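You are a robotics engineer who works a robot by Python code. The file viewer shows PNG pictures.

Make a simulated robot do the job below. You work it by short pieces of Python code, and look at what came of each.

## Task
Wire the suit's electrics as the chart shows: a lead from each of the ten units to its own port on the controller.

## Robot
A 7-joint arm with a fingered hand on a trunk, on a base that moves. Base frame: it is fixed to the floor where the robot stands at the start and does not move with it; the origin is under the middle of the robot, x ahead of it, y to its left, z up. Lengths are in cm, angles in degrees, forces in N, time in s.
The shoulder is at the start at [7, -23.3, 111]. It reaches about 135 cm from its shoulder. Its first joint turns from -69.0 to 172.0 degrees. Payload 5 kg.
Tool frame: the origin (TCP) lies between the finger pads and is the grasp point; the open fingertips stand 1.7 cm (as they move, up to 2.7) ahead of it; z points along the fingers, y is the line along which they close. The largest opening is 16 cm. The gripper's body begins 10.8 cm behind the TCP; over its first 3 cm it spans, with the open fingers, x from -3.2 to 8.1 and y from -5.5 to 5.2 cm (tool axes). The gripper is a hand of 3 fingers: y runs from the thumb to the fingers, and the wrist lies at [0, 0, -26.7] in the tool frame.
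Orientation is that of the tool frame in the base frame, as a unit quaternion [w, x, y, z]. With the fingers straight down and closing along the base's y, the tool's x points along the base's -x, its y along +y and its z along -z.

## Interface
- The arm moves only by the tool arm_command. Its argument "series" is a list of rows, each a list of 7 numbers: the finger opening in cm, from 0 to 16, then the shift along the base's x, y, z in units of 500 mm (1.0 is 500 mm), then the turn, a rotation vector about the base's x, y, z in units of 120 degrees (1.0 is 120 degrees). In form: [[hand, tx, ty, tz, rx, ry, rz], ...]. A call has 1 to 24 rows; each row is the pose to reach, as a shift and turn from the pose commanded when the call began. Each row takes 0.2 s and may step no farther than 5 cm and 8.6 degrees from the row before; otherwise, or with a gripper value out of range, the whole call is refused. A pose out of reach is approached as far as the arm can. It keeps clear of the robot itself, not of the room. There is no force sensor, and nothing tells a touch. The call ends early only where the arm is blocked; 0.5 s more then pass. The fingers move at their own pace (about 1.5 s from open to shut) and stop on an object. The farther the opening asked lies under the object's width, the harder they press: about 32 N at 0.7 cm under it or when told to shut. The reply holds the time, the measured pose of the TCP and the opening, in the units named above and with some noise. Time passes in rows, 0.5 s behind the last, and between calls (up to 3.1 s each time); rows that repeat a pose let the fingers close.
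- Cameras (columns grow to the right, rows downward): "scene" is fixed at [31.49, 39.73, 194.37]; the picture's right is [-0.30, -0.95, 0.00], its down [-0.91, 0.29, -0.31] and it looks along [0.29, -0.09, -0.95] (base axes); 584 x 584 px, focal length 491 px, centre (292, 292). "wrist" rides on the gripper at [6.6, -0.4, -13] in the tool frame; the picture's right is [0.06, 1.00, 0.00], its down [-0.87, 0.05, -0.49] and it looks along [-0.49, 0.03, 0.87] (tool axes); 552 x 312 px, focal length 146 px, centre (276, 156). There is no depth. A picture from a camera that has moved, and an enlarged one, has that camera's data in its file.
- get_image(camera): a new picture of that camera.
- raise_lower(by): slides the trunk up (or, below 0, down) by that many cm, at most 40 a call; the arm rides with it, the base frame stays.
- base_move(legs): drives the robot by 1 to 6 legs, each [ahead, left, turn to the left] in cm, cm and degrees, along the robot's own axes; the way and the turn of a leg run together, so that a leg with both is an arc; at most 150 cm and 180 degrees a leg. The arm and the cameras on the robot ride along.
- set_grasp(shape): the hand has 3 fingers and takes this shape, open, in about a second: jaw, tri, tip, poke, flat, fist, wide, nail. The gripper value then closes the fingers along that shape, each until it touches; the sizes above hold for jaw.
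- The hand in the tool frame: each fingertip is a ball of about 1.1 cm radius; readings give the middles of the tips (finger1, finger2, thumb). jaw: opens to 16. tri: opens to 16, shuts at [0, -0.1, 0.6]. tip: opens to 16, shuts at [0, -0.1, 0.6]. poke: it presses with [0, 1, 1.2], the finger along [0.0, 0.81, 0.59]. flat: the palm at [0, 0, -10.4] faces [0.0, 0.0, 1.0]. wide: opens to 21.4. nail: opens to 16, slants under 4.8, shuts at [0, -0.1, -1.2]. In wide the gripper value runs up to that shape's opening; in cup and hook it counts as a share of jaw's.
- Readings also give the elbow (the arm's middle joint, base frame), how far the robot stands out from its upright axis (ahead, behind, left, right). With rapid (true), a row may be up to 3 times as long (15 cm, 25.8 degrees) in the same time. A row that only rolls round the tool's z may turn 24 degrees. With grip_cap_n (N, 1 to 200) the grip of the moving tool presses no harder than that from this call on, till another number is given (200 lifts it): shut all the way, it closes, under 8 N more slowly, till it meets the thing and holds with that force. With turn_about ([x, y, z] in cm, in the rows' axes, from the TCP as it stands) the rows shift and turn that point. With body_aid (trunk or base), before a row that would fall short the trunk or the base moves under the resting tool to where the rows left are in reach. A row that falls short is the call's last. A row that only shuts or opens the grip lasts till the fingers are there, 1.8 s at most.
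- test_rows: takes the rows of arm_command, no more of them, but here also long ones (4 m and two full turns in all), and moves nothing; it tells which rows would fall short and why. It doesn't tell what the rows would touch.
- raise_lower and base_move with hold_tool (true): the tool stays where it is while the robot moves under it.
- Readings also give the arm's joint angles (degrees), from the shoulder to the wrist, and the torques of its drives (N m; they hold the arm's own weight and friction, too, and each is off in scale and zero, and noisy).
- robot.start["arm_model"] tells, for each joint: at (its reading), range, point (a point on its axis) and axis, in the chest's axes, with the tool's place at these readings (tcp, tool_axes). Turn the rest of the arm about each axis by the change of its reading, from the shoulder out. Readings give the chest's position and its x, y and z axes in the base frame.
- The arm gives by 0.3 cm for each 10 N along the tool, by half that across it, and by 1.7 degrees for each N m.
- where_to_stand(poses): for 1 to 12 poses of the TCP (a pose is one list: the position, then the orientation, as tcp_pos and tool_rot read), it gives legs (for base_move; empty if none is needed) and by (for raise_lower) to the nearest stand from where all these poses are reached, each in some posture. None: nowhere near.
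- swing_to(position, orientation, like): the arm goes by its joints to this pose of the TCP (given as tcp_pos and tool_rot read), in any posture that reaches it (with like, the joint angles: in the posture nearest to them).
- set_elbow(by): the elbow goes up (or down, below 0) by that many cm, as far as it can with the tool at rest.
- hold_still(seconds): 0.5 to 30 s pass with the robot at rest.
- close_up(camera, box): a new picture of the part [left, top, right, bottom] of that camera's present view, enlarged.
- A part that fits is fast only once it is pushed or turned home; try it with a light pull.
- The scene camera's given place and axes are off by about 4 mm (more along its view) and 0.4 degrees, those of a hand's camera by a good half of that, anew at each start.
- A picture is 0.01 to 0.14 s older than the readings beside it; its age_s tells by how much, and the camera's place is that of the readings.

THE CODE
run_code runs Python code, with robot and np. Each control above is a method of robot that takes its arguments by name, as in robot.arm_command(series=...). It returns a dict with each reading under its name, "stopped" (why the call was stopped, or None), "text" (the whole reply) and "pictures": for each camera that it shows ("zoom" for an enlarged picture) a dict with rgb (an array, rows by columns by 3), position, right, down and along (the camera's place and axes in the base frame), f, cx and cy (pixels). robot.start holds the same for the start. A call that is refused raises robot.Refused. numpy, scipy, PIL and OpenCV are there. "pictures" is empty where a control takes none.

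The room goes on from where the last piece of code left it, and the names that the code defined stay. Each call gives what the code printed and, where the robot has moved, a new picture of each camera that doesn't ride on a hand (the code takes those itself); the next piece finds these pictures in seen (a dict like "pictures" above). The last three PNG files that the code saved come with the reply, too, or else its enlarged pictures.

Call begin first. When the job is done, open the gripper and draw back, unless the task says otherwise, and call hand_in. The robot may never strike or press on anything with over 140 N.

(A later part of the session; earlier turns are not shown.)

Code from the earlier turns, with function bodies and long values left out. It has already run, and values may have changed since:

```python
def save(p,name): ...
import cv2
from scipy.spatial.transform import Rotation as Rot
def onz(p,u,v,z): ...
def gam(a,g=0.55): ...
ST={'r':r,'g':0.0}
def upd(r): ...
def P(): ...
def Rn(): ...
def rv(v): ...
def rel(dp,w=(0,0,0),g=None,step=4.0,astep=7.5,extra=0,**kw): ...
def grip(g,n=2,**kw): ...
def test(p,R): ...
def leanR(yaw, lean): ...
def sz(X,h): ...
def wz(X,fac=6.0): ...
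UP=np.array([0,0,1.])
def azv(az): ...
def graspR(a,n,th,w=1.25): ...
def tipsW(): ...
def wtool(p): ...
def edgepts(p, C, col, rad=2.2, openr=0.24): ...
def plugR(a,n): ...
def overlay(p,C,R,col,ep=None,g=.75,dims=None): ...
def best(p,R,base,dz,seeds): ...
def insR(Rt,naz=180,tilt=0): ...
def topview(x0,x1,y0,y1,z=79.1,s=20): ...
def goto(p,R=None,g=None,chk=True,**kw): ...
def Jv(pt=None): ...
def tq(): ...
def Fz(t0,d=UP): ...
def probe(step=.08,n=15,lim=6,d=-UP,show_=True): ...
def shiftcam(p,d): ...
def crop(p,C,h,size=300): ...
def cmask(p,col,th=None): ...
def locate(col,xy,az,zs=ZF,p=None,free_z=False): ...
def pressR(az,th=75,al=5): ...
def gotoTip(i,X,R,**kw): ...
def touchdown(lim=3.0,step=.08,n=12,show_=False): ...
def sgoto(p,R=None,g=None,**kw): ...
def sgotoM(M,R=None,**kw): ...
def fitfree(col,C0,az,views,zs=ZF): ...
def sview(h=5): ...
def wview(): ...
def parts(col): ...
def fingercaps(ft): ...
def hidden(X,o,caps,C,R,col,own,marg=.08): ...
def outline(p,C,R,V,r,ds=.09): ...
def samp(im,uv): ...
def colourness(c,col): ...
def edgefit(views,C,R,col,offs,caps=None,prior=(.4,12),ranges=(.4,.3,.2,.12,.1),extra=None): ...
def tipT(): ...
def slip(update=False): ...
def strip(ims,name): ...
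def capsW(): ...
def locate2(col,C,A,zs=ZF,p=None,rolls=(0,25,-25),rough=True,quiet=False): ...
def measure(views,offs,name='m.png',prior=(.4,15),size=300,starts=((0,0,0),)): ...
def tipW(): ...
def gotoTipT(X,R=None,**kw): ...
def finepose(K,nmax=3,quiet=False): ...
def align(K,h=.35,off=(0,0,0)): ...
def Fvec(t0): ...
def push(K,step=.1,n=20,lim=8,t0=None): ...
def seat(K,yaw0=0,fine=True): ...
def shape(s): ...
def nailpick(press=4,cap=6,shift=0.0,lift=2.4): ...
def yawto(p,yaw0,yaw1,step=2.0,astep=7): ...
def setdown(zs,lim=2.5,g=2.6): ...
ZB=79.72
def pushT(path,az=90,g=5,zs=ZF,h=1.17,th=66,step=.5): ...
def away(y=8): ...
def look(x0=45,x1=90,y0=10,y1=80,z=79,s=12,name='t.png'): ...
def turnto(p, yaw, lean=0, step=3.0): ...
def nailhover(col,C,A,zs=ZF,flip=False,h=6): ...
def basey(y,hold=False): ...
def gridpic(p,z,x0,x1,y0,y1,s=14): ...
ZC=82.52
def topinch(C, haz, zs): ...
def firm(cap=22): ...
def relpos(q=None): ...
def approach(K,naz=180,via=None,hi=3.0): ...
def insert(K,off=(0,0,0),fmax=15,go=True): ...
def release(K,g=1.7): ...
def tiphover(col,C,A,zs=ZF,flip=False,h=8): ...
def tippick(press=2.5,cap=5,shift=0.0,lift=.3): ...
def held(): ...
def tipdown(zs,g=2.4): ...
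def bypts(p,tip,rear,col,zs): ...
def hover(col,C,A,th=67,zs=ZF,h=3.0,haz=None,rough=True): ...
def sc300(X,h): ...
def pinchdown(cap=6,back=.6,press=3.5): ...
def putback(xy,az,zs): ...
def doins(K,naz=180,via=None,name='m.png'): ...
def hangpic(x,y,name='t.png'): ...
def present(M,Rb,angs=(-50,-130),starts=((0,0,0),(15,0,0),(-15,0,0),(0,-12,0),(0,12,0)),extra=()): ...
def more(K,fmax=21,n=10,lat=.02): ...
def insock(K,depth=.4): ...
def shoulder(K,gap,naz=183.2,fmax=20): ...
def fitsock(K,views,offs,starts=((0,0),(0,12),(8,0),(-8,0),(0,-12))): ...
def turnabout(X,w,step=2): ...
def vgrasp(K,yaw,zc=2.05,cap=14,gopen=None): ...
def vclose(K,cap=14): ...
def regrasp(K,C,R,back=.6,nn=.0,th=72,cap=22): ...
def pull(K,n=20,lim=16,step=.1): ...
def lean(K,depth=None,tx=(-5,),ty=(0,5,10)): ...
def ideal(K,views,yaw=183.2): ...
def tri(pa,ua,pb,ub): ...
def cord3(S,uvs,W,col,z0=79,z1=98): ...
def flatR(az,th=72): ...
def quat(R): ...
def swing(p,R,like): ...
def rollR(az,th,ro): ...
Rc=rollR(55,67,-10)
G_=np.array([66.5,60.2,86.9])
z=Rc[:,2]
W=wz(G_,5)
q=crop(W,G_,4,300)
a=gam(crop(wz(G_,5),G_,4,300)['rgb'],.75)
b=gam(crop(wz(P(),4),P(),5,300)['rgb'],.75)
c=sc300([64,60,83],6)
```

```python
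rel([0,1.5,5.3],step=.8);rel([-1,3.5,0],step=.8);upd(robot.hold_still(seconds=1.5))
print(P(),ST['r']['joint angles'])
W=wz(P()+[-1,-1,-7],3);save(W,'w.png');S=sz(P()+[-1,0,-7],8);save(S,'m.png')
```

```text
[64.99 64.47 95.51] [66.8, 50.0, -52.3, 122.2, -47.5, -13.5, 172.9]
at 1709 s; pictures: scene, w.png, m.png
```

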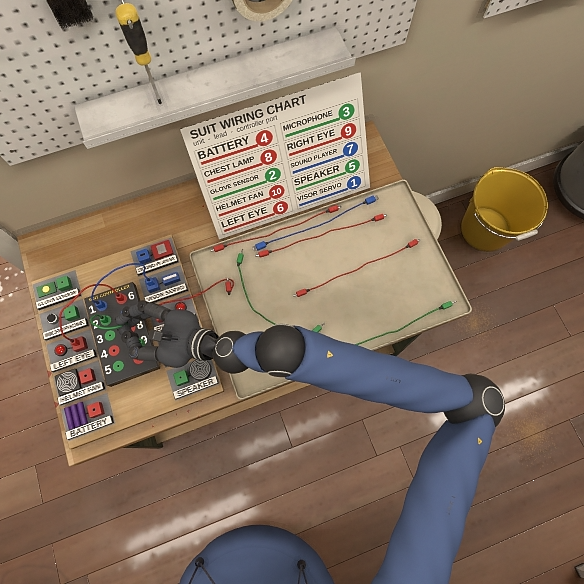

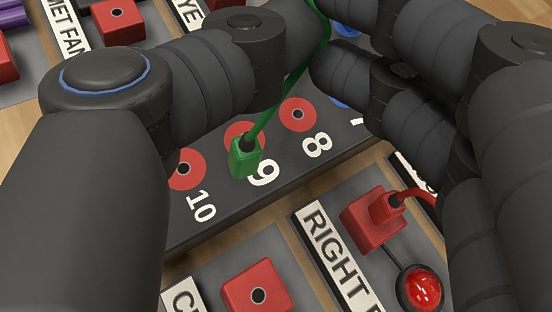

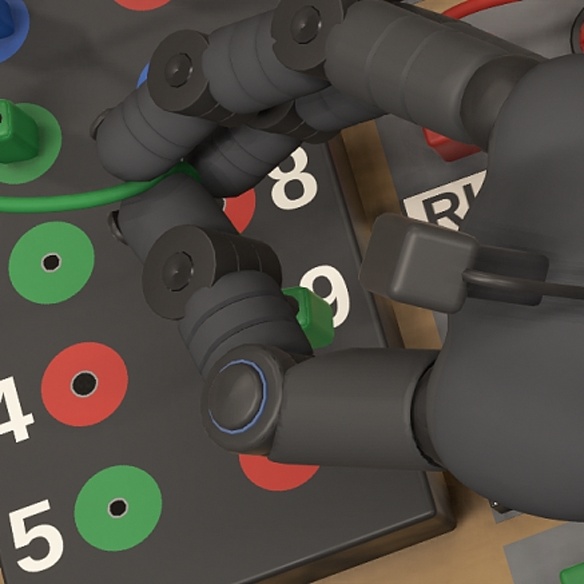

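```python
X,e=tri(W,(245,158),S,(308,318));print(X,e,X-P())
Rc=rollR(58,67,-22);sgoto(P()+[1.5,3,0],Rc,step=.7,astep=3);upd(robot.hold_still(seconds=1.5))
print(P(),ST['r']['joint angles'])
W=wz(P()+[-1,-1,-7],3);save(W,'w.png');S=sz(P()+[-1,0,-7],8);save(S,'m.png')
```

```text
[63.13 64.33 87.48] 0.002664701537524712 [-1.86 -0.14 -8.03]
[66.49 67.55 95.47] [67.9, 46.8, -53.9, 118.7, -46.7, -11.4, 158.1]
at 1712 s; pictures: scene, w.png, m.png
```

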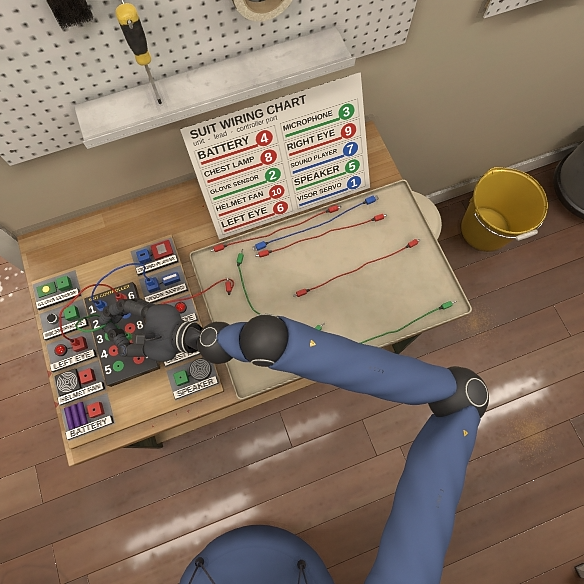

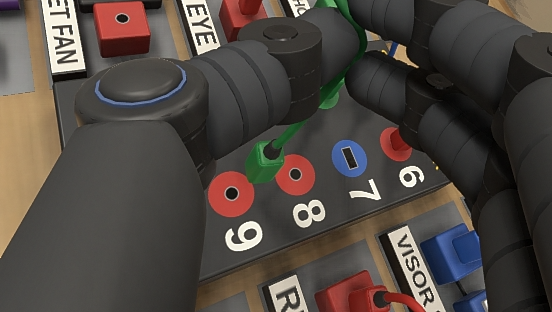

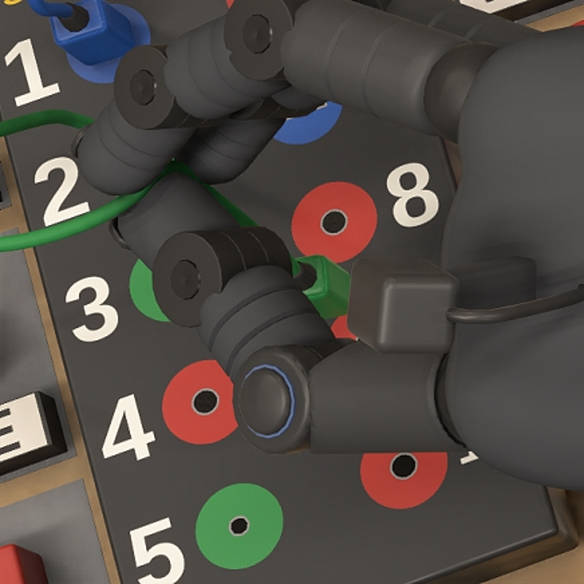

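```python
X,e=tri(W,(264,163),S,(325,288));print(X,e,X-P())
rel([66.4-X[0],70.9-X[1],0],step=.5);upd(robot.hold_still(seconds=1.5))
rel([0,0,ZC+2.7-X[2]],step=.4)
d=azv(238);prev=np.zeros(3);ims=[]
for t in (20,40,60,82):
    c=4.8*(np.sin(np.radians(t))*d+(np.cos(np.radians(t))-1)*UP);rel(c-prev,step=.5);prev=c
    ims.append(gam(crop(wz([65,69,83.5],4),[65,69,83.5],5,300)['rgb'],.75))
strip(ims,'m.png');print(P(),ST['r']['joint angles']);save(sz([65,69,83.5],8),'w.png')
```

```text
[65.3  66.78 87.53] 0.02447001274140022 [-1.19 -0.77 -7.94]
[64.92 67.64 89.04] [62.4, 48.1, -55.8, 120.3, -41.6, -13.7, 153.5]
at 1722 s; pictures: scene, m.png, w.png
```

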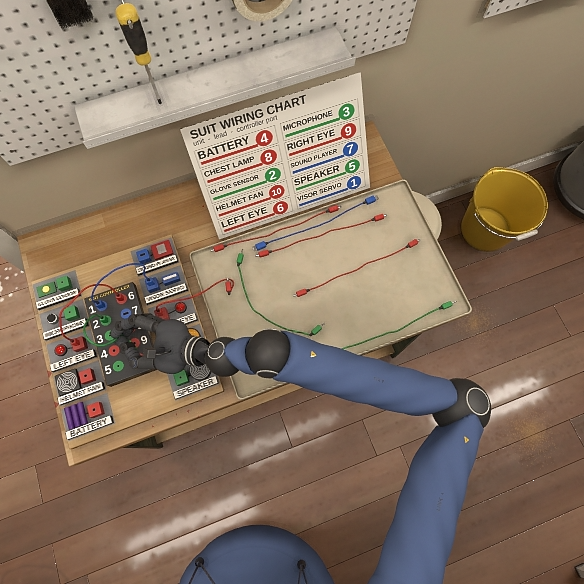

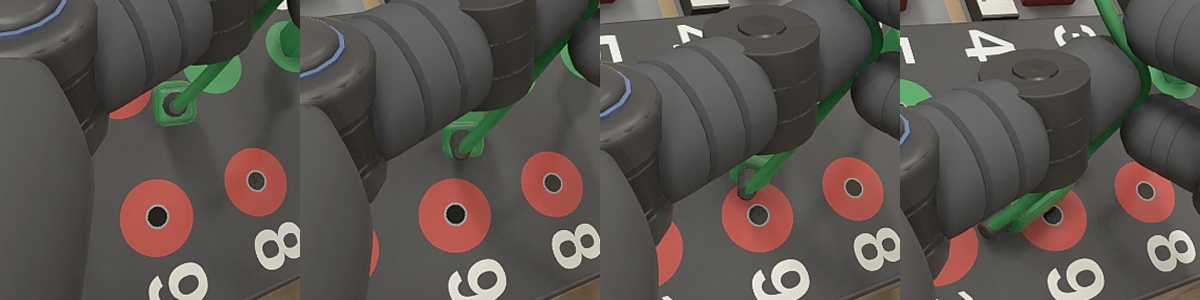

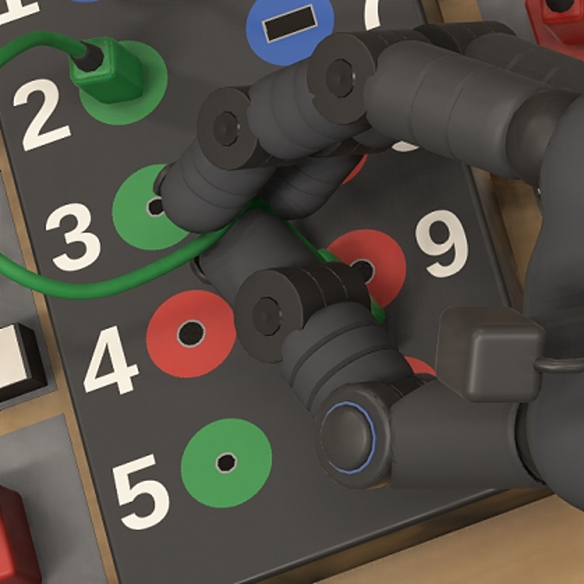

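```python
rel([0,0,.2]);grip(1.2,3);grip(3,3);z=Rn()[:,2]
rel(-z*3,step=.7);rel(-z*5+UP*1,step=1.2);upd(robot.hold_still(seconds=2))
save(wz([64,68,84],3),'w.png');save(sz([65,69,83.5],9),'m.png')
```

```text
at 1730 s; pictures: scene, w.png, m.png
```

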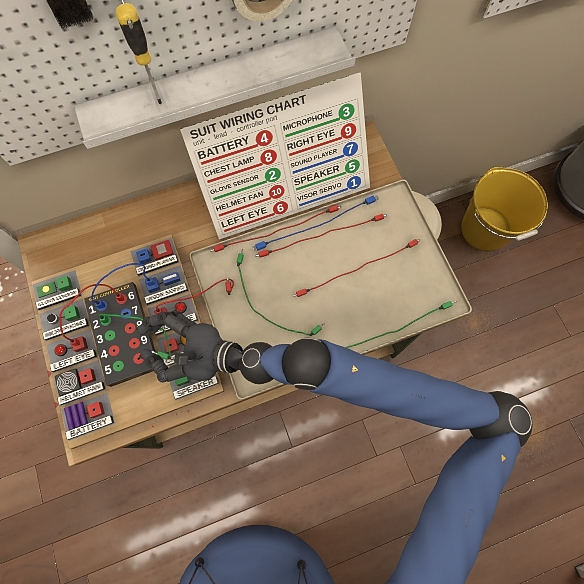

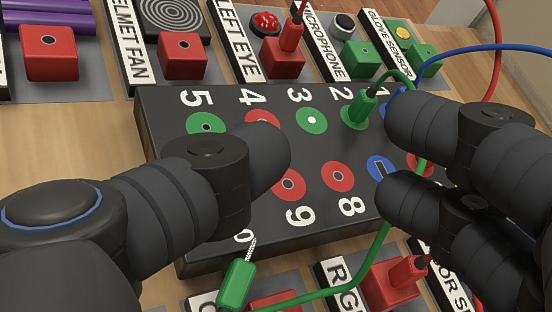

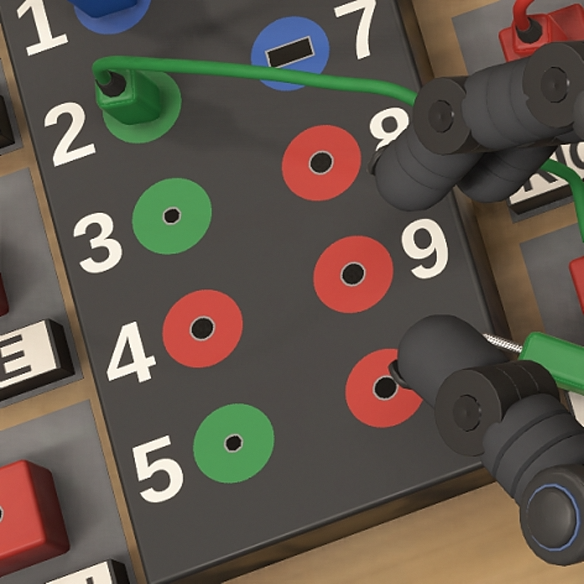

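```python
rel([-1,-1,3],step=.8);W=wz([62,63,85],2);S=sz([63,64,84],10);save(W,'w.png');save(S,'m.png');print(P())
```

```text
[60.08 60.36 96.51]
at 1731 s; pictures: scene, w.png, m.png
```

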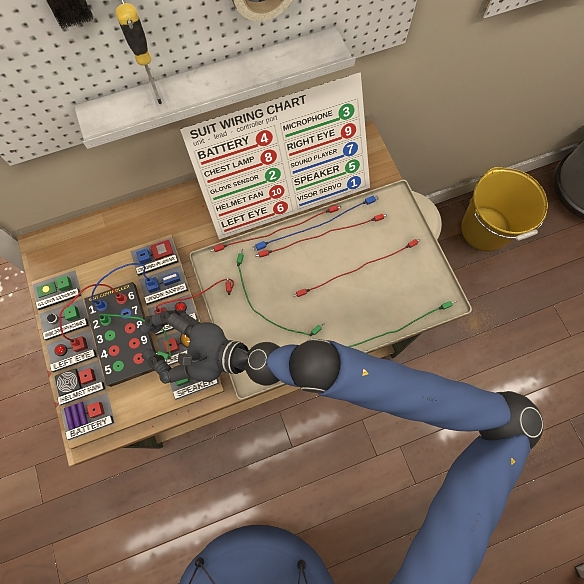

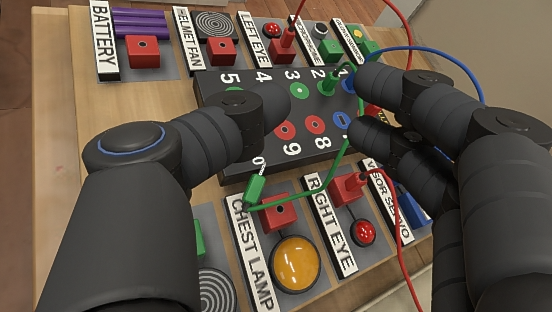

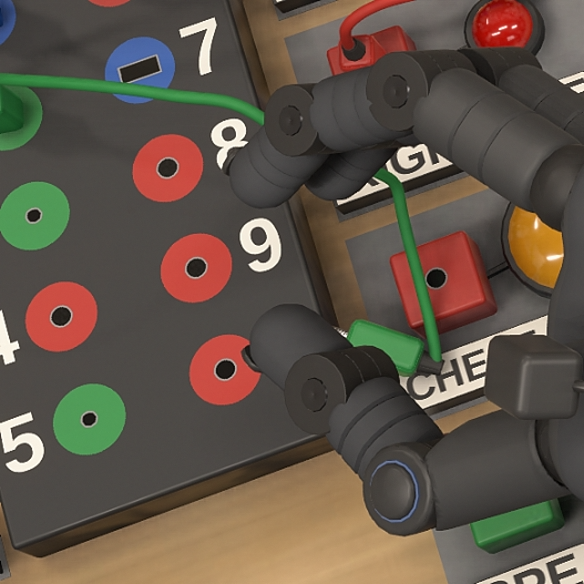

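```python
Wa=W
rel([-6,-7,1],step=2);W=wz([62,62,86],2.2);S=sz([64,64,86],10);save(W,'w.png');save(S,'m.png')
def trace(S,col,start,n=30,step=14):
    m=cv2.distanceTransform(cmask(S,col).astype(np.uint8),cv2.DIST_L2,3);return m
print(P(),ST['r']['joint angles'])
```

```text
[54.14 53.46 97.47] [61.9, 68.8, -46.4, 133.3, -42.2, -0.9, 162.7]
at 1733 s; pictures: scene, w.png, m.png
```

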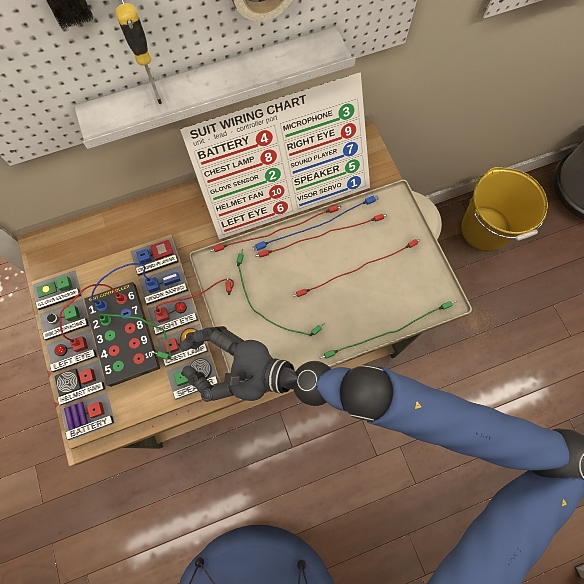

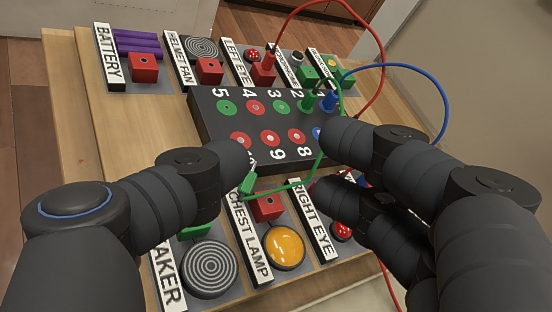

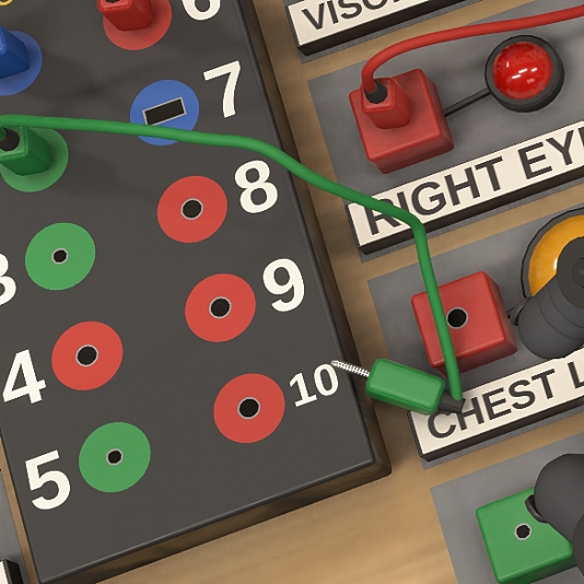

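```python
pts=[(456,395),(445,340),(432,280),(418,222),(370,200),(320,178),(265,148),(200,137),(130,130),(60,122)]
cord3(S,pts,W,'g');cord3(S,pts,Wa,'g')
```

```text
(456, 395) [([58.8, 59.6, 84.9], np.float64(7.8)), ([55.7, 57.3, 97.2], np.float64(0.6)), ([55.6, 57.2, 97.7], np.float64(0.4))]
(445, 340) [([61.4, 59.9, 82.6], np.float64(1.0)), ([57.4, 57.2, 97.5], np.float64(1.0))]
(432, 280) [([63.1, 59.5, 84.5], np.float64(2.0)), ([59.2, 57.1, 97.9], np.float64(0.0))]
(418, 222) [([64.6, 59.2, 86.5], np.float64(3.8)), ([63.9, 58.8, 88.6], np.float64(0.2)), ([63.8, 58.7, 89.0], np.float64(0.5)), ([63.7, 58.6, 89.5], np.float64(0.2))]
(370, 200) [([67.5, 61.6, 81.3], np.float64(1.7)), ([67.2, 61.4, 82.4], np.float64(0.1)), ([66.4, 60.9, 84.8], np.float64(0.1)), ([65.6, 60.4, 87.3], np.float64(4.3))]
(320, 178) [([67.4, 62.2, 85.7], np.float64(0.2)), ([67.2, 62.1, 86.2], np.float64(0.3)), ([67.0, 61.9, 86.8], np.float64(1.0))]
(265, 148) [([67.0, 62.5, 91.5], np.float64(0.6)), ([66.8, 62.4, 92.0], np.float64(0.1))]
(200, 137) [([68.1, 64.5, 91.1], np.float64(1.0)), ([67.3, 64.0, 93.4], np.float64(0.1)), ([67.2, 63.9, 93.7], np.float64(0.4)), ([67.1, 63.8, 94.0], np.float64(0.2)), ([67.0, 63.8, 94.3], np.float64(0.0)), ([66.9, 63.7, 94.5], np.float64(0.2))]
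(130, 130) [([69.2, 66.7, 90.9], np.float64(1.2))]
(60, 122) [([70.2, 68.9, 90.8], np.float64(2.4))]
(456, 395) [([59.8, 60.3, 80.9], np.float64(3.8)), ([57.1, 58.3, 91.7], np.float64(12.2))]
(445, 340) [([62.0, 60.3, 80.5], np.float64(3.2))]
(432, 280) [([63.6, 59.8, 82.8], np.float64(5.3)), ([62.7, 59.3, 85.9], np.float64(0.4)), ([59.5, 57.3, 96.9], np.float64(1.5)), ([59.2, 57.1, 97.7], np.float64(0.0))]
(418, 222) [([66.6, 60.3, 80.0], np.float64(2.1)), ([65.2, 59.5, 84.7], np.float64(7.0))]
(370, 200) [([65.3, 60.2, 88.4], np.float64(3.0))]
(320, 178) [([66.2, 61.4, 89.4], np.float64(2.9))]
(265, 148) [([66.8, 62.4, 92.0], np.float64(0.8))]
(200, 137) [([68.2, 64.5, 91.1], np.float64(1.1))]
(130, 130) [([67.8, 65.8, 94.6], np.float64(0.8)), ([67.6, 65.6, 95.1], np.float64(0.0)), ([67.3, 65.4, 96.1], np.float64(0.2))]
(60, 122) [([70.5, 69.2, 89.9], np.float64(1.3)), ([69.1, 68.1, 93.6], np.float64(1.9))]
at 1733 s; pictures: none, as the robot has not moved
```

```python
Rc=rollR(58,67,-14);G_=np.array([64.6,59.3,86.4]);z=Rc[:,2]
sgoto(G_-z*7+UP*4,Rc,g=2.4,step=2);sgoto(G_-z*4+UP*1,Rc,step=1.5)
W=wz(G_,4);a=gam(crop(W,G_,4,300)['rgb'],.75);cv2.circle(a,(150,150),3,(255,255,0))
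cord3(S,pts[1:6],W,'g',82,92)
sgoto(G_-z*.6,Rc,step=1);W=wz(G_,5);q=crop(W,G_,4,300);b=gam(q['rgb'],.75);cv2.circle(b,(150,150),3,(255,255,0))
strip([a,b,sc300(G_,5)],'m.png');print(ST['r']['joint angles'],tipsW())
```

```text
(445, 340) []
(432, 280) []
(418, 222) [([64.5, 59.1, 86.9], np.float64(4.0)), ([63.8, 58.7, 89.1], np.float64(0.2)), ([63.7, 58.7, 89.3], np.float64(0.0))]
(370, 200) [([65.6, 60.4, 87.4], np.float64(8.8))]
(320, 178) [([67.2, 62.1, 86.2], np.float64(0.1)), ([67.2, 62.0, 86.4], np.float64(0.2)), ([66.4, 61.5, 88.8], np.float64(4.6))]
[57.8, 56.9, -53.0, 120.7, -39.1, -5.8, 157.3] [[66.49 58.97 88.35]
 [66.62 57.59 85.64]
 [62.44 60.24 86.  ]]
at 1736 s; pictures: scene, m.png
```

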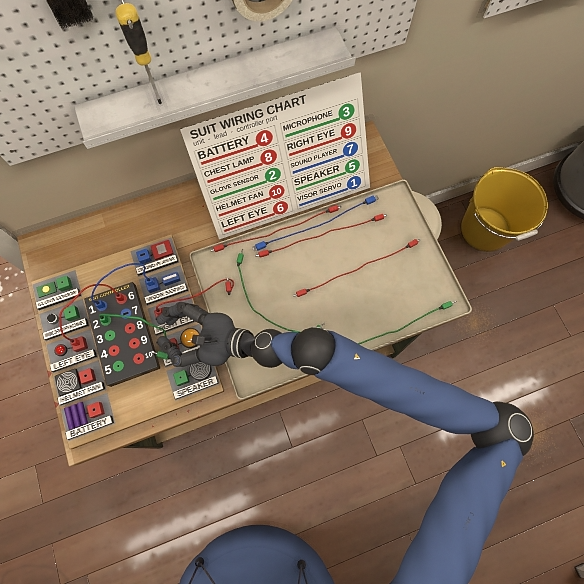

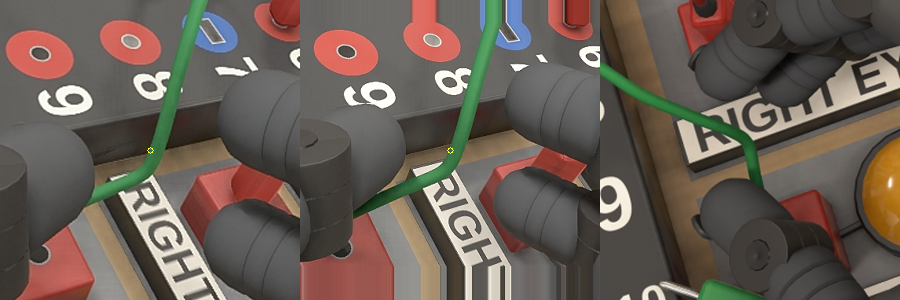

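```python
rel(z*.3);grip(0,5,grip_cap_n=3);print(ST['r']['fingertips'])
a=gam(crop(wz(G_,5),G_,4,300)['rgb'],.75)
rel([-.5,1,4.5],step=.7);rel([-1,2,3.5],step=.7);upd(robot.hold_still(seconds=1));b=gam(crop(wz(P()-UP*3,3),P()-UP*3,7,300)['rgb'],.75);c=sc300([62,62,86],7)
strip([a,b,c],'m.png');print(ST['r']['fingertips'],P());save(robot.get_image(camera='wrist')['pictures']['wrist'],'w.png')
```

```text
[[1.47, 0.93, 0.69], [-1.51, 0.71, 0.73], [0.03, -1.02, 0.61]]
[[1.47, 0.93, 0.69], [-1.51, 0.71, 0.73], [0.01, -0.92, 0.63]] [63.05 62.04 94.39]
at 1744 s; pictures: scene, m.png, w.png
```

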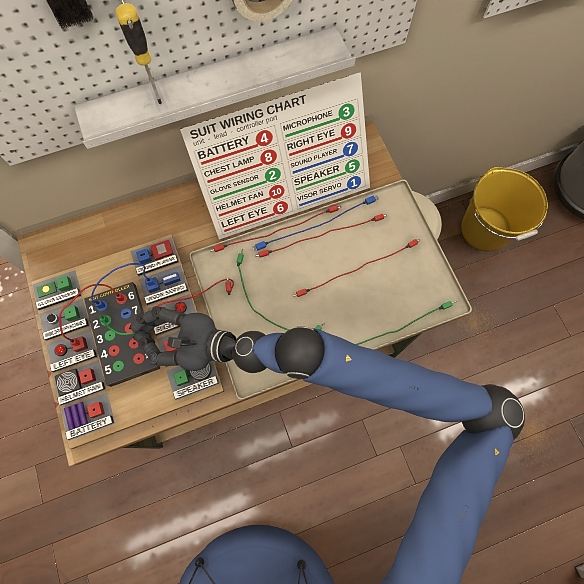

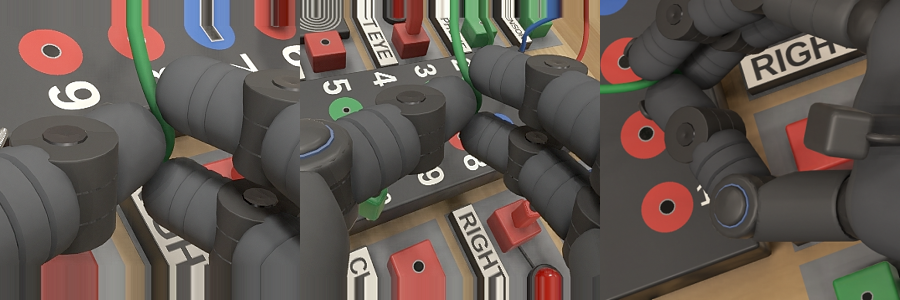

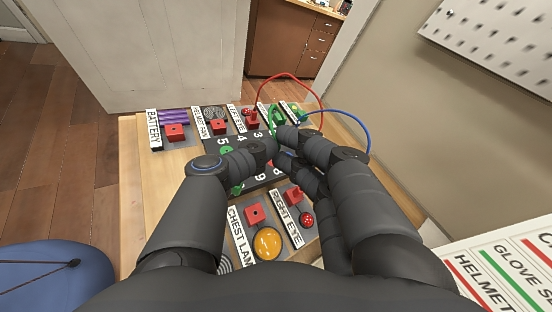

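```python
sgoto([58.8,69.8,94.2],rollR(52,67,-14),step=.8,astep=3);upd(robot.hold_still(seconds=1.5));print(ST['r']['joint angles'])
W=wz(P()+[-3,0,-7],3);save(W,'w.png');S=sz(P()+[-3,0,-7],8);save(S,'m.png')
```

```text
[48.3, 29.9, -24.9, 130.0, -74.7, -30.1, 172.6]
at 1748 s; pictures: scene, w.png, m.png
```

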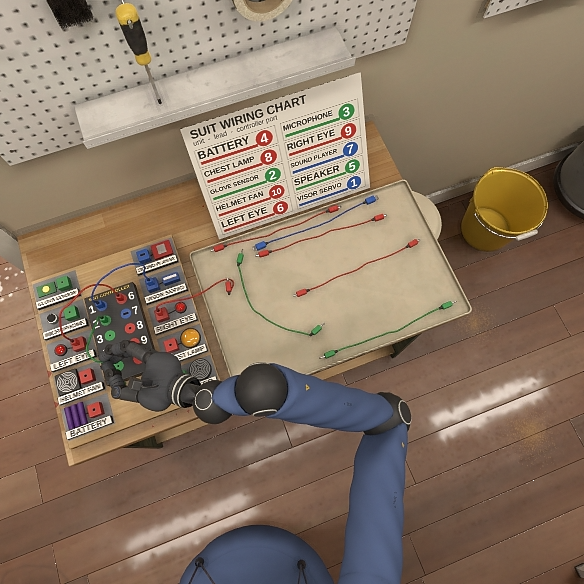

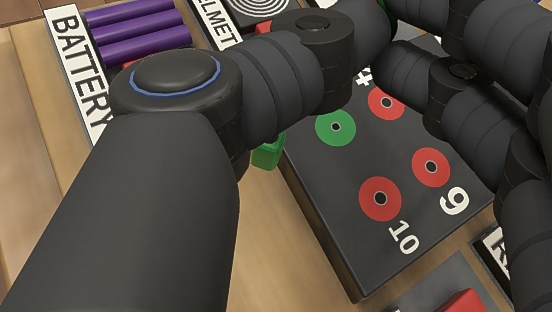

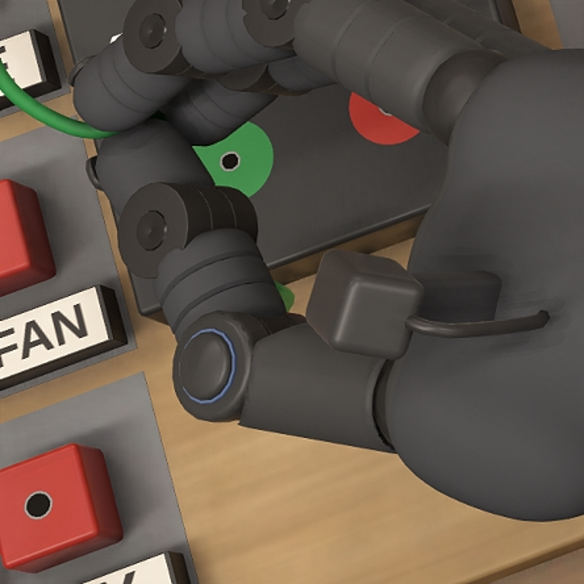

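```python
X,e=tri(W,(267,155),S,(272,298));print(X,e,X-P())
sgoto(P()+[-1,0,0],rollR(52,67,-24),step=.5,astep=2.5);upd(robot.hold_still(seconds=1.5))
W=wz(P()+[-3,0,-7],3);save(W,'w.png');S=sz(P()+[-3,0,-7],8);save(S,'m.png');print(ST['r']['joint angles'])
print(test(P()+[-4,-3,-8],Rn())[:200])
```

```text
[55.94 70.51 85.68] 0.011247944233743545 [-2.91  0.89 -8.65]
[51.9, 34.2, -30.5, 131.5, -70.3, -29.2, 165.6]
every row is in reach
fingertips at the last pose, as now bent (base frame): [[54.8, 67.7, 87.6], [55.0, 66.2, 85.0], [53.4, 67.6, 85.7]]
at 1751 s; pictures: scene, w.png, m.png
```

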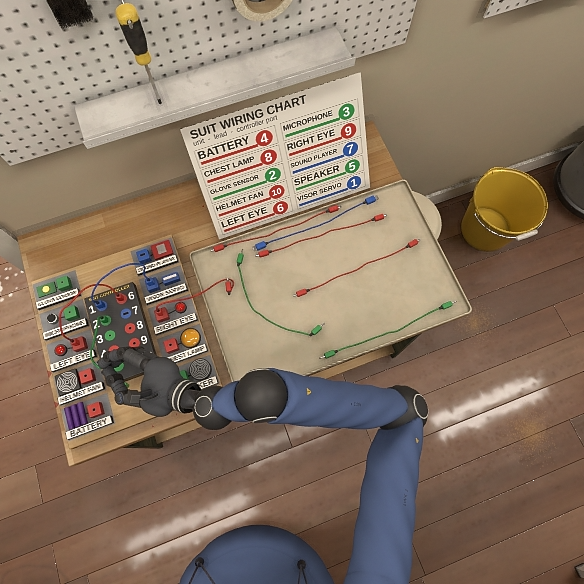

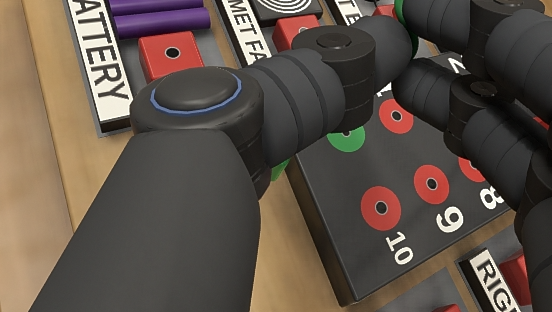

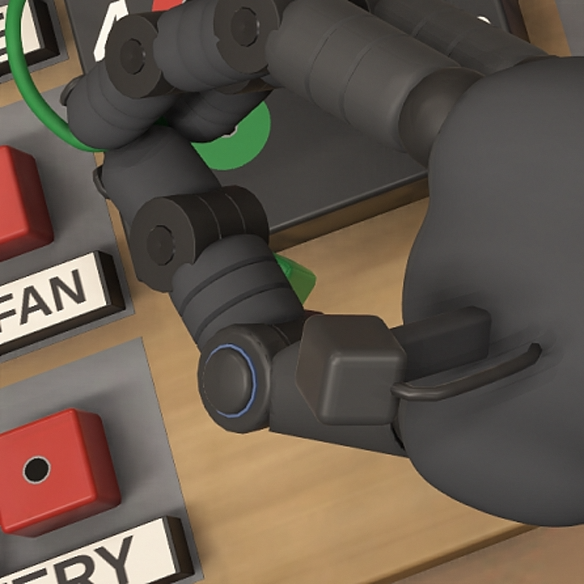

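```python
X=onz(S,290,277,85.4);print(X)
rel([55.7-X[0],71.8-X[1],-1],step=.4);upd(robot.hold_still(seconds=1))
rel([0,0,ZB+2.7-X[2]+1],step=.4)
d=azv(248);prev=np.zeros(3);ims=[]
for t in (20,40,60,82):
    c=4.8*(np.sin(np.radians(t))*d+(np.cos(np.radians(t))-1)*UP)*[1,1,.85];rel(c-prev,step=.5);prev=c
    ims.append(sc300([55,69,81],6))
strip(ims,'m.png');print(P(),ST['r']['joint angles'],ST['r']['fingertips']);save(robot.get_image(camera='wrist')['pictures']['wrist'],'w.png')
```

```text
[55.47 70.11 85.4 ]
[56.31 67.15 87.72] [41.5, 37.8, -28.2, 133.4, -63.8, -29.4, 156.6] [[1.47, 0.93, 0.69], [-1.51, 0.71, 0.73], [0.01, -0.92, 0.63]]
at 1759 s; pictures: scene, m.png, w.png
```

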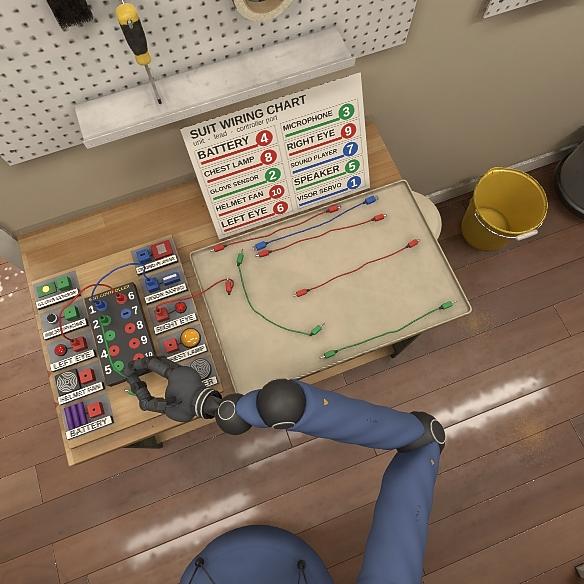

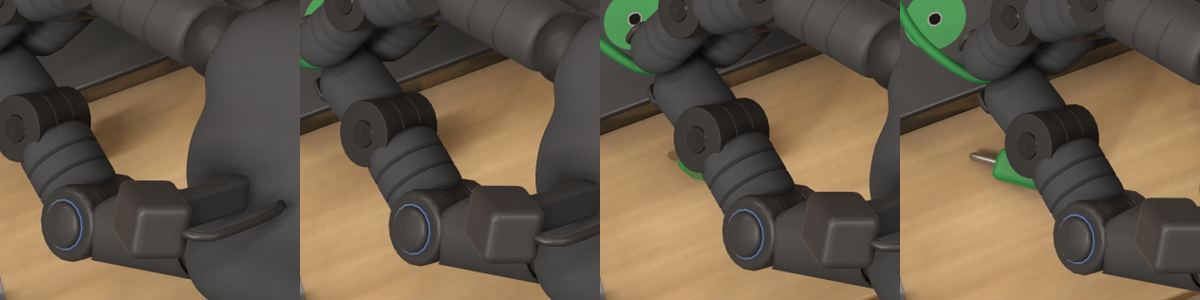

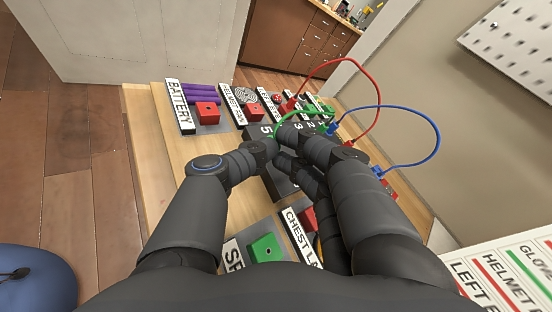

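```python
rel([-.3,-.5,-.7],step=.4);grip(.6,3);grip(1.5,3);grip(3,3);z=Rn()[:,2]
rel(UP*2.5-z*1,step=.7);rel(UP*4-z*4+[0,-2,0],step=1.2);upd(robot.hold_still(seconds=2))
save(wz([55,68,82],2.5),'w.png');save(sz([58,68,82],11),'m.png');print(ST['r']['joint angles'])
```

```text
[48.3, 45.5, -23.1, 138.2, -69.4, -19.6, 168.6]
at 1769 s; pictures: scene, w.png, m.png
```

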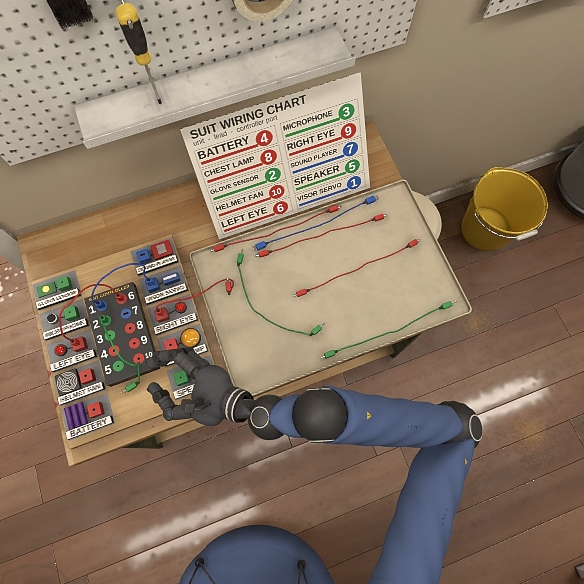

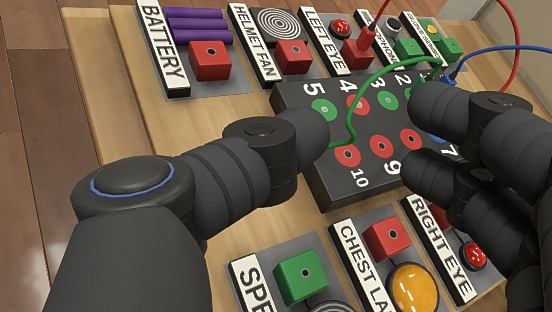

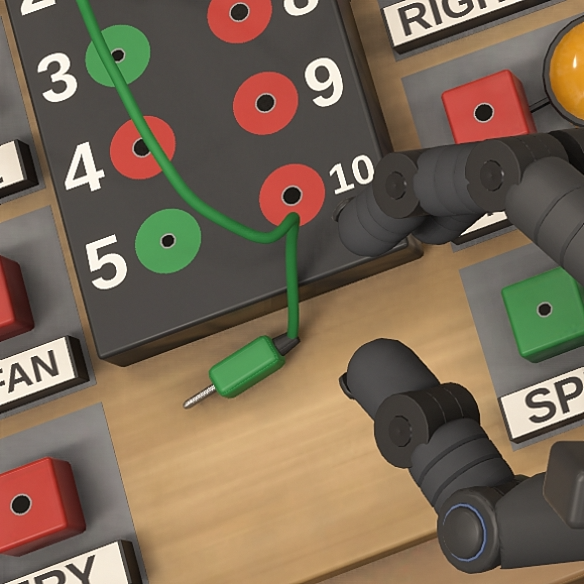

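```python
S=sz([55.7,70.5,80.3],8);C,A=locate2('g',[55.7,70.5],103,ZB,p=S);l=ST['loc']
rel([3,-4,7],step=2.5)
Rp=rv([25,0,0])@leanR(180,18);print(Rp[:,2])
swing([52,66,101],Rp,[122,13,-112,107,-67,25,93]);grip(5,2);print(ST['r']['joint angles'])
T0=C-0.6*azv(A)+[.2,0,0];T0[2]=ZB+1.26+1.1
gotoTip(2,T0+[-1,0,6],Rp,step=2);gotoTip(2,T0+[0,0,1.5],Rp,step=1)
print(tipsW());strip([l,gam(crop(wz(C,5),C,4,300)['rgb'],.75),sc300(C,5)],'m.png')
```

```text
plug g [55.86 70.49 80.36] az 106.2 roll -0 err 0.023
[ 0.31  0.4  -0.86]
[129.4, 39.4, -103.5, 124.9, -56.8, 12.8, 98.4]
[[55.05 76.87 86.3 ]
 [57.87 76.51 87.2 ]
 [56.49 70.01 83.79]]
at 1781 s; pictures: scene, m.png
```

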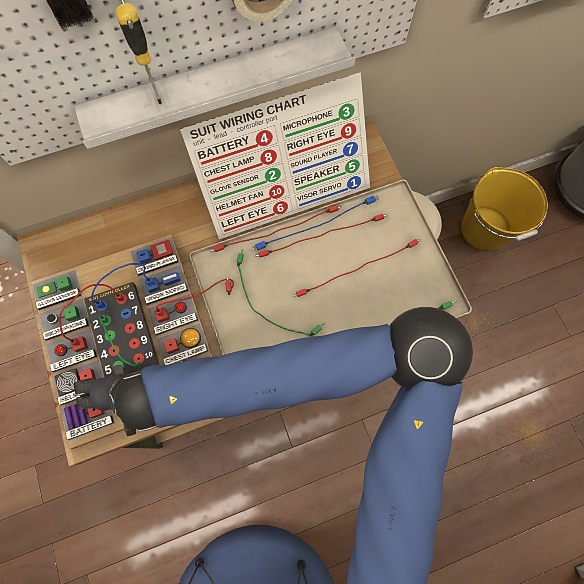

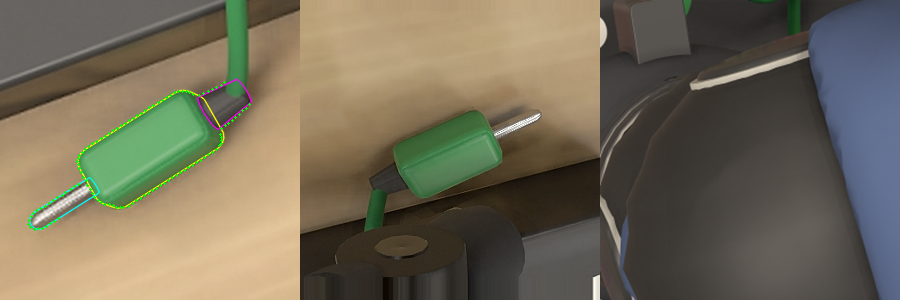

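```python
rel([-.15,0,-1.15],step=.4);o=probe(.1,10,2.0);print(tipsW()[2]);ims=[]
V=lambda:gam(crop(wz([54,70.5,80.4],4),[54,70.5,80.4],4.5,300)['rgb'],.75)
ims.append(V())
for i in range(3):
    rel([-1.3,0,0],step=.3);ims.append(V())
print(tipsW()[2]);strip(ims,'m.png')
```

```text
[(84.19, 0.1), (84.1, -0.0), (84.08, 0.3), (84.16, 0.4), (84.13, 1.3), (84.15, 1.5), (84.2, 1.7), (84.19, 2.1)]
[56.13 70.32 82.57]
[52.24 70.14 81.63]
at 1791 s; pictures: scene, m.png
```

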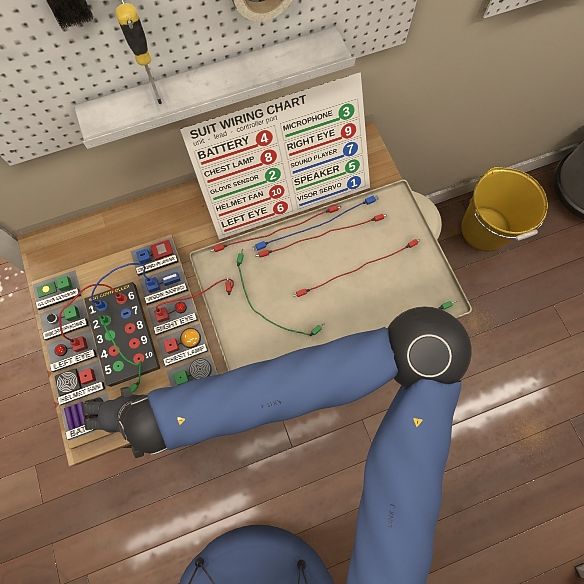

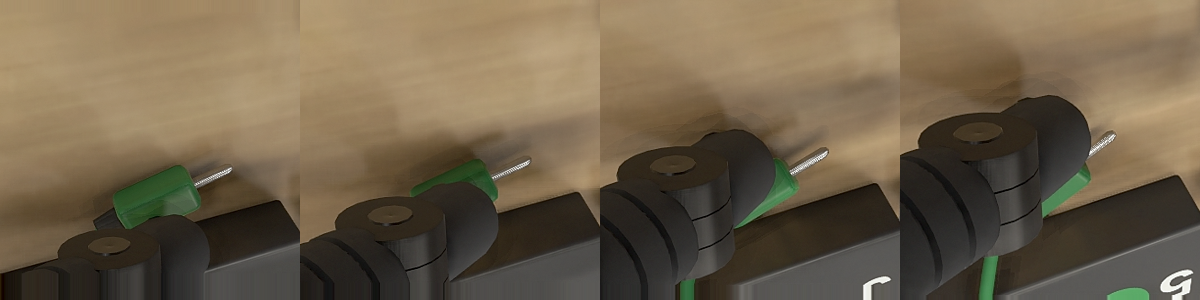

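```python
rel([0,0,1.5],step=.5);rel([2,-2,3],step=1)
w=wz([54.5,70.5,80.3],5);save(w,'w.png');C,A=locate2('g',[54.6,70.3],120,ZB,p=w);strip([ST['loc']],'m.png')
```

```text
plug g [55.41 70.3  80.38] az 122.6 roll -3 err 0.017
at 1794 s; pictures: scene, w.png, m.png
```

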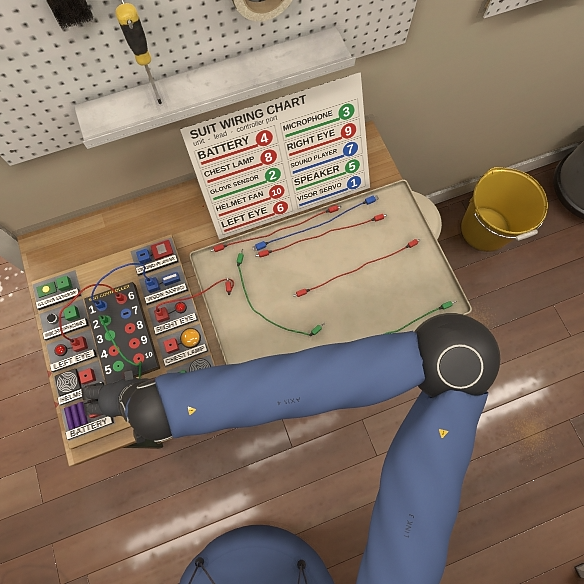

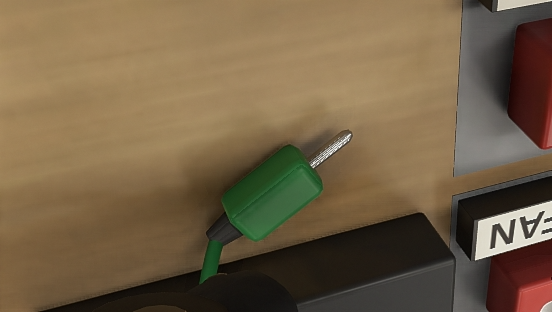

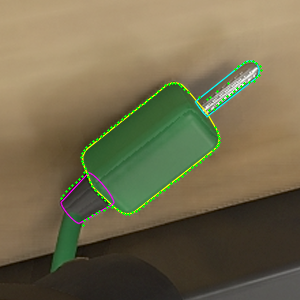

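```python
Rp=rv([-14,0,0])@leanR(180,0)
gotoTip(1,[55.3,73.3,ZB+7],Rp,step=1.5,astep=5);gotoTip(1,[55.3,73.3,ZB+2.6],Rp,step=1);print(tipsW())
e=np.array([55.3,73.3,ZB+2.6])-tipsW()[1];rel(e*.7+[0,0,-1.0],step=.4);o=probe(.1,6,2.5);rel([0,0,.15]);print(tipsW())
V=lambda:gam(crop(wz([54,70,80.4],4),[54,70,80.4],4.5,300)['rgb'],.75)
ims=[V()]
for d in ([-1.0,-1.0,0],[-.9,-1.2,0],[-.4,-1.4,0]):
    rel(d,step=.3);ims.append(V())
print(tipsW());strip(ims,'m.png')
```

```text
[[52.16 73.19 82.17]
 [55.14 73.26 82.22]
 [53.69 66.22 84.09]]
[(81.99, -0.0), (81.91, 0.4), (81.87, 0.2), (81.86, 0.5), (81.83, 0.2), (81.83, 0.2)]
[[52.24 73.33 80.95]
 [55.28 73.44 80.95]
 [53.82 66.37 82.86]]
[[49.99 70.   80.96]
 [52.9  69.98 81.03]
 [51.46 62.89 82.81]]
at 1807 s; pictures: scene, m.png
```

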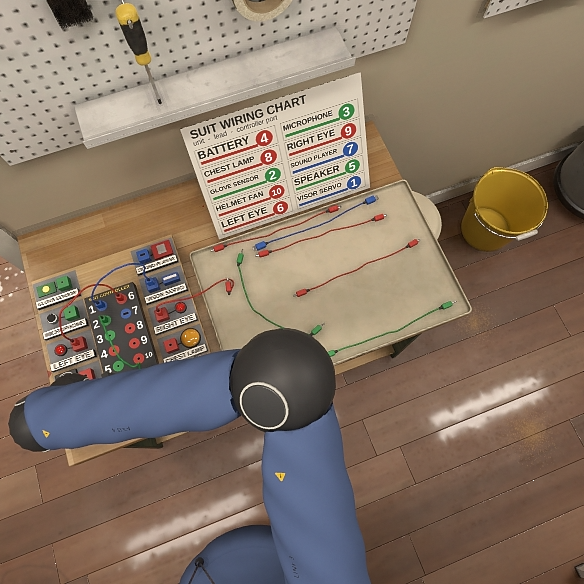

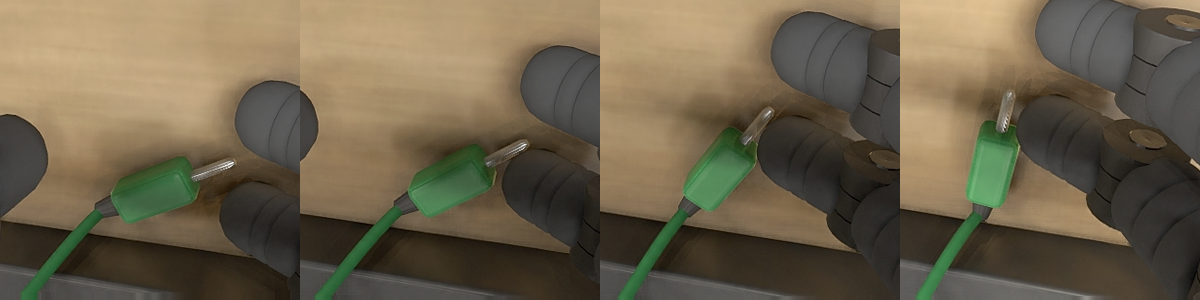

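```python
rel([-.1,-.8,0],step=.3);rel([0,.6,0.3],step=.4);rel([0,0,9],step=2)
w=wz([54.5,68.3,80.3],5);C,A=locate2('g',[54.6,68.4],185,ZB,p=w)
C,A=nailhover('g',C,A,zs=ZB);strip([ST['loc'],cv2.resize(ST['wide']['rgb'],(531,300))],'m.png')
```

```text
plug g [55.02 67.86 80.39] az -170.2 roll 4 err 0.028
plug g [54.86 67.91 80.37] az -170.2 roll 2 err 0.020
at 1817 s; pictures: scene, m.png
```

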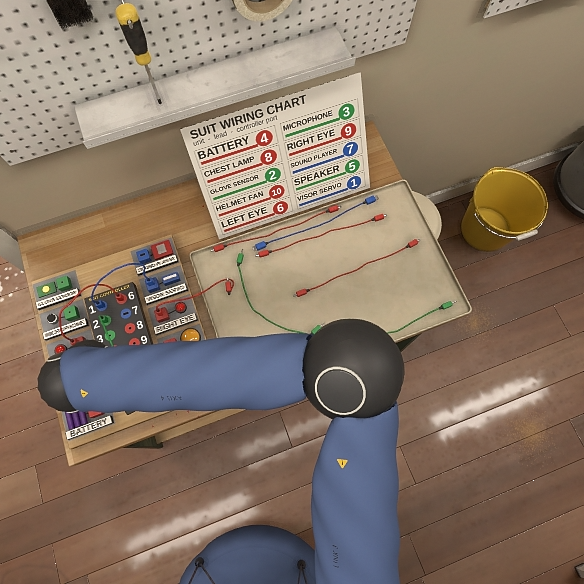

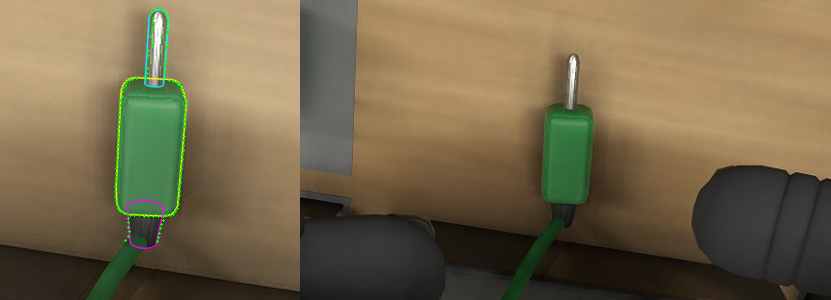

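```python
a=nailpick(press=3,shift=.25);grip(0,2,grip_cap_n=8);rel([-1,0,2.5],step=1);b=held()
strip([a,b],'m.png');print(P(),ST['r']['fingertips']);save(robot.get_image(camera='wrist')['pictures']['wrist'],'w.png')
```

```text
nail [(78.98, 1.0), (79.01, 0.4)] tips over floor [1.04 1.03 1.28] width 1.32 0.97
[53.56 67.97 83.63] [[1.49, 1.36, -1.15], [-1.48, 1.44, -1.23], [0.0, -1.71, -1.35]]
at 1832 s; pictures: scene, m.png, w.png
```

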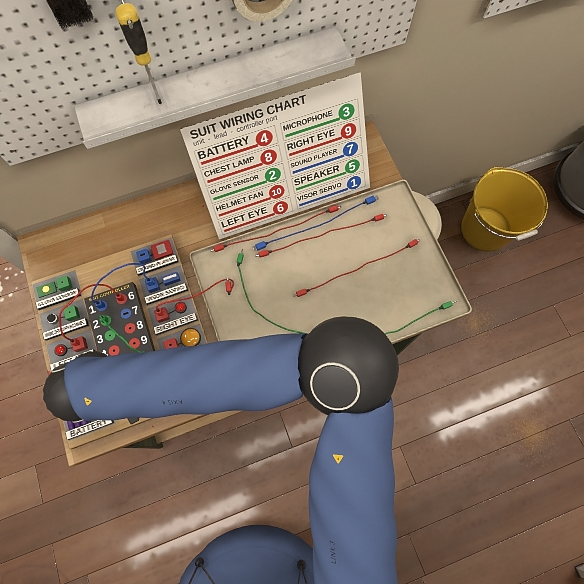

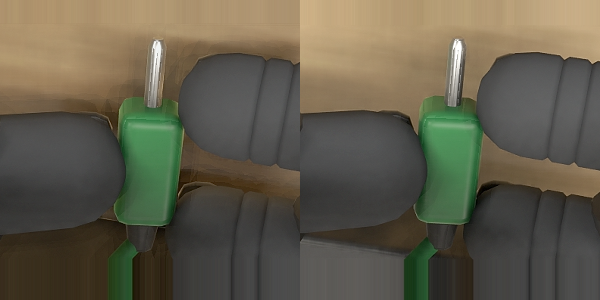

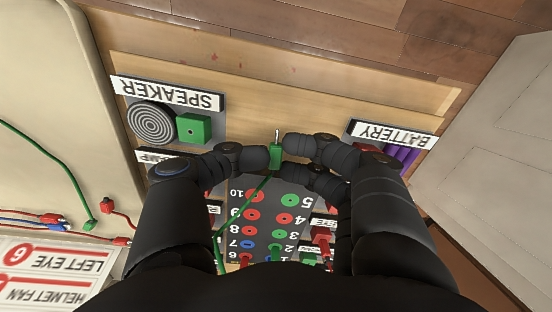

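```python
yawto([55,68,88],189.8,215,step=1);yawto([59.6,66.6,87],215,285,step=.7,astep=5);sgoto([59.6,66.6,84],leanR(285,0),step=.8)
save(robot.get_image(camera='wrist')['pictures']['wrist'],'w.png');strip([held()],'m.png');print(ST['r']['joint angles'])
```

```text
[128.2, 13.9, -127.6, 103.1, -55.5, 30.1, -18.4]
at 1838 s; pictures: scene, w.png, m.png
```

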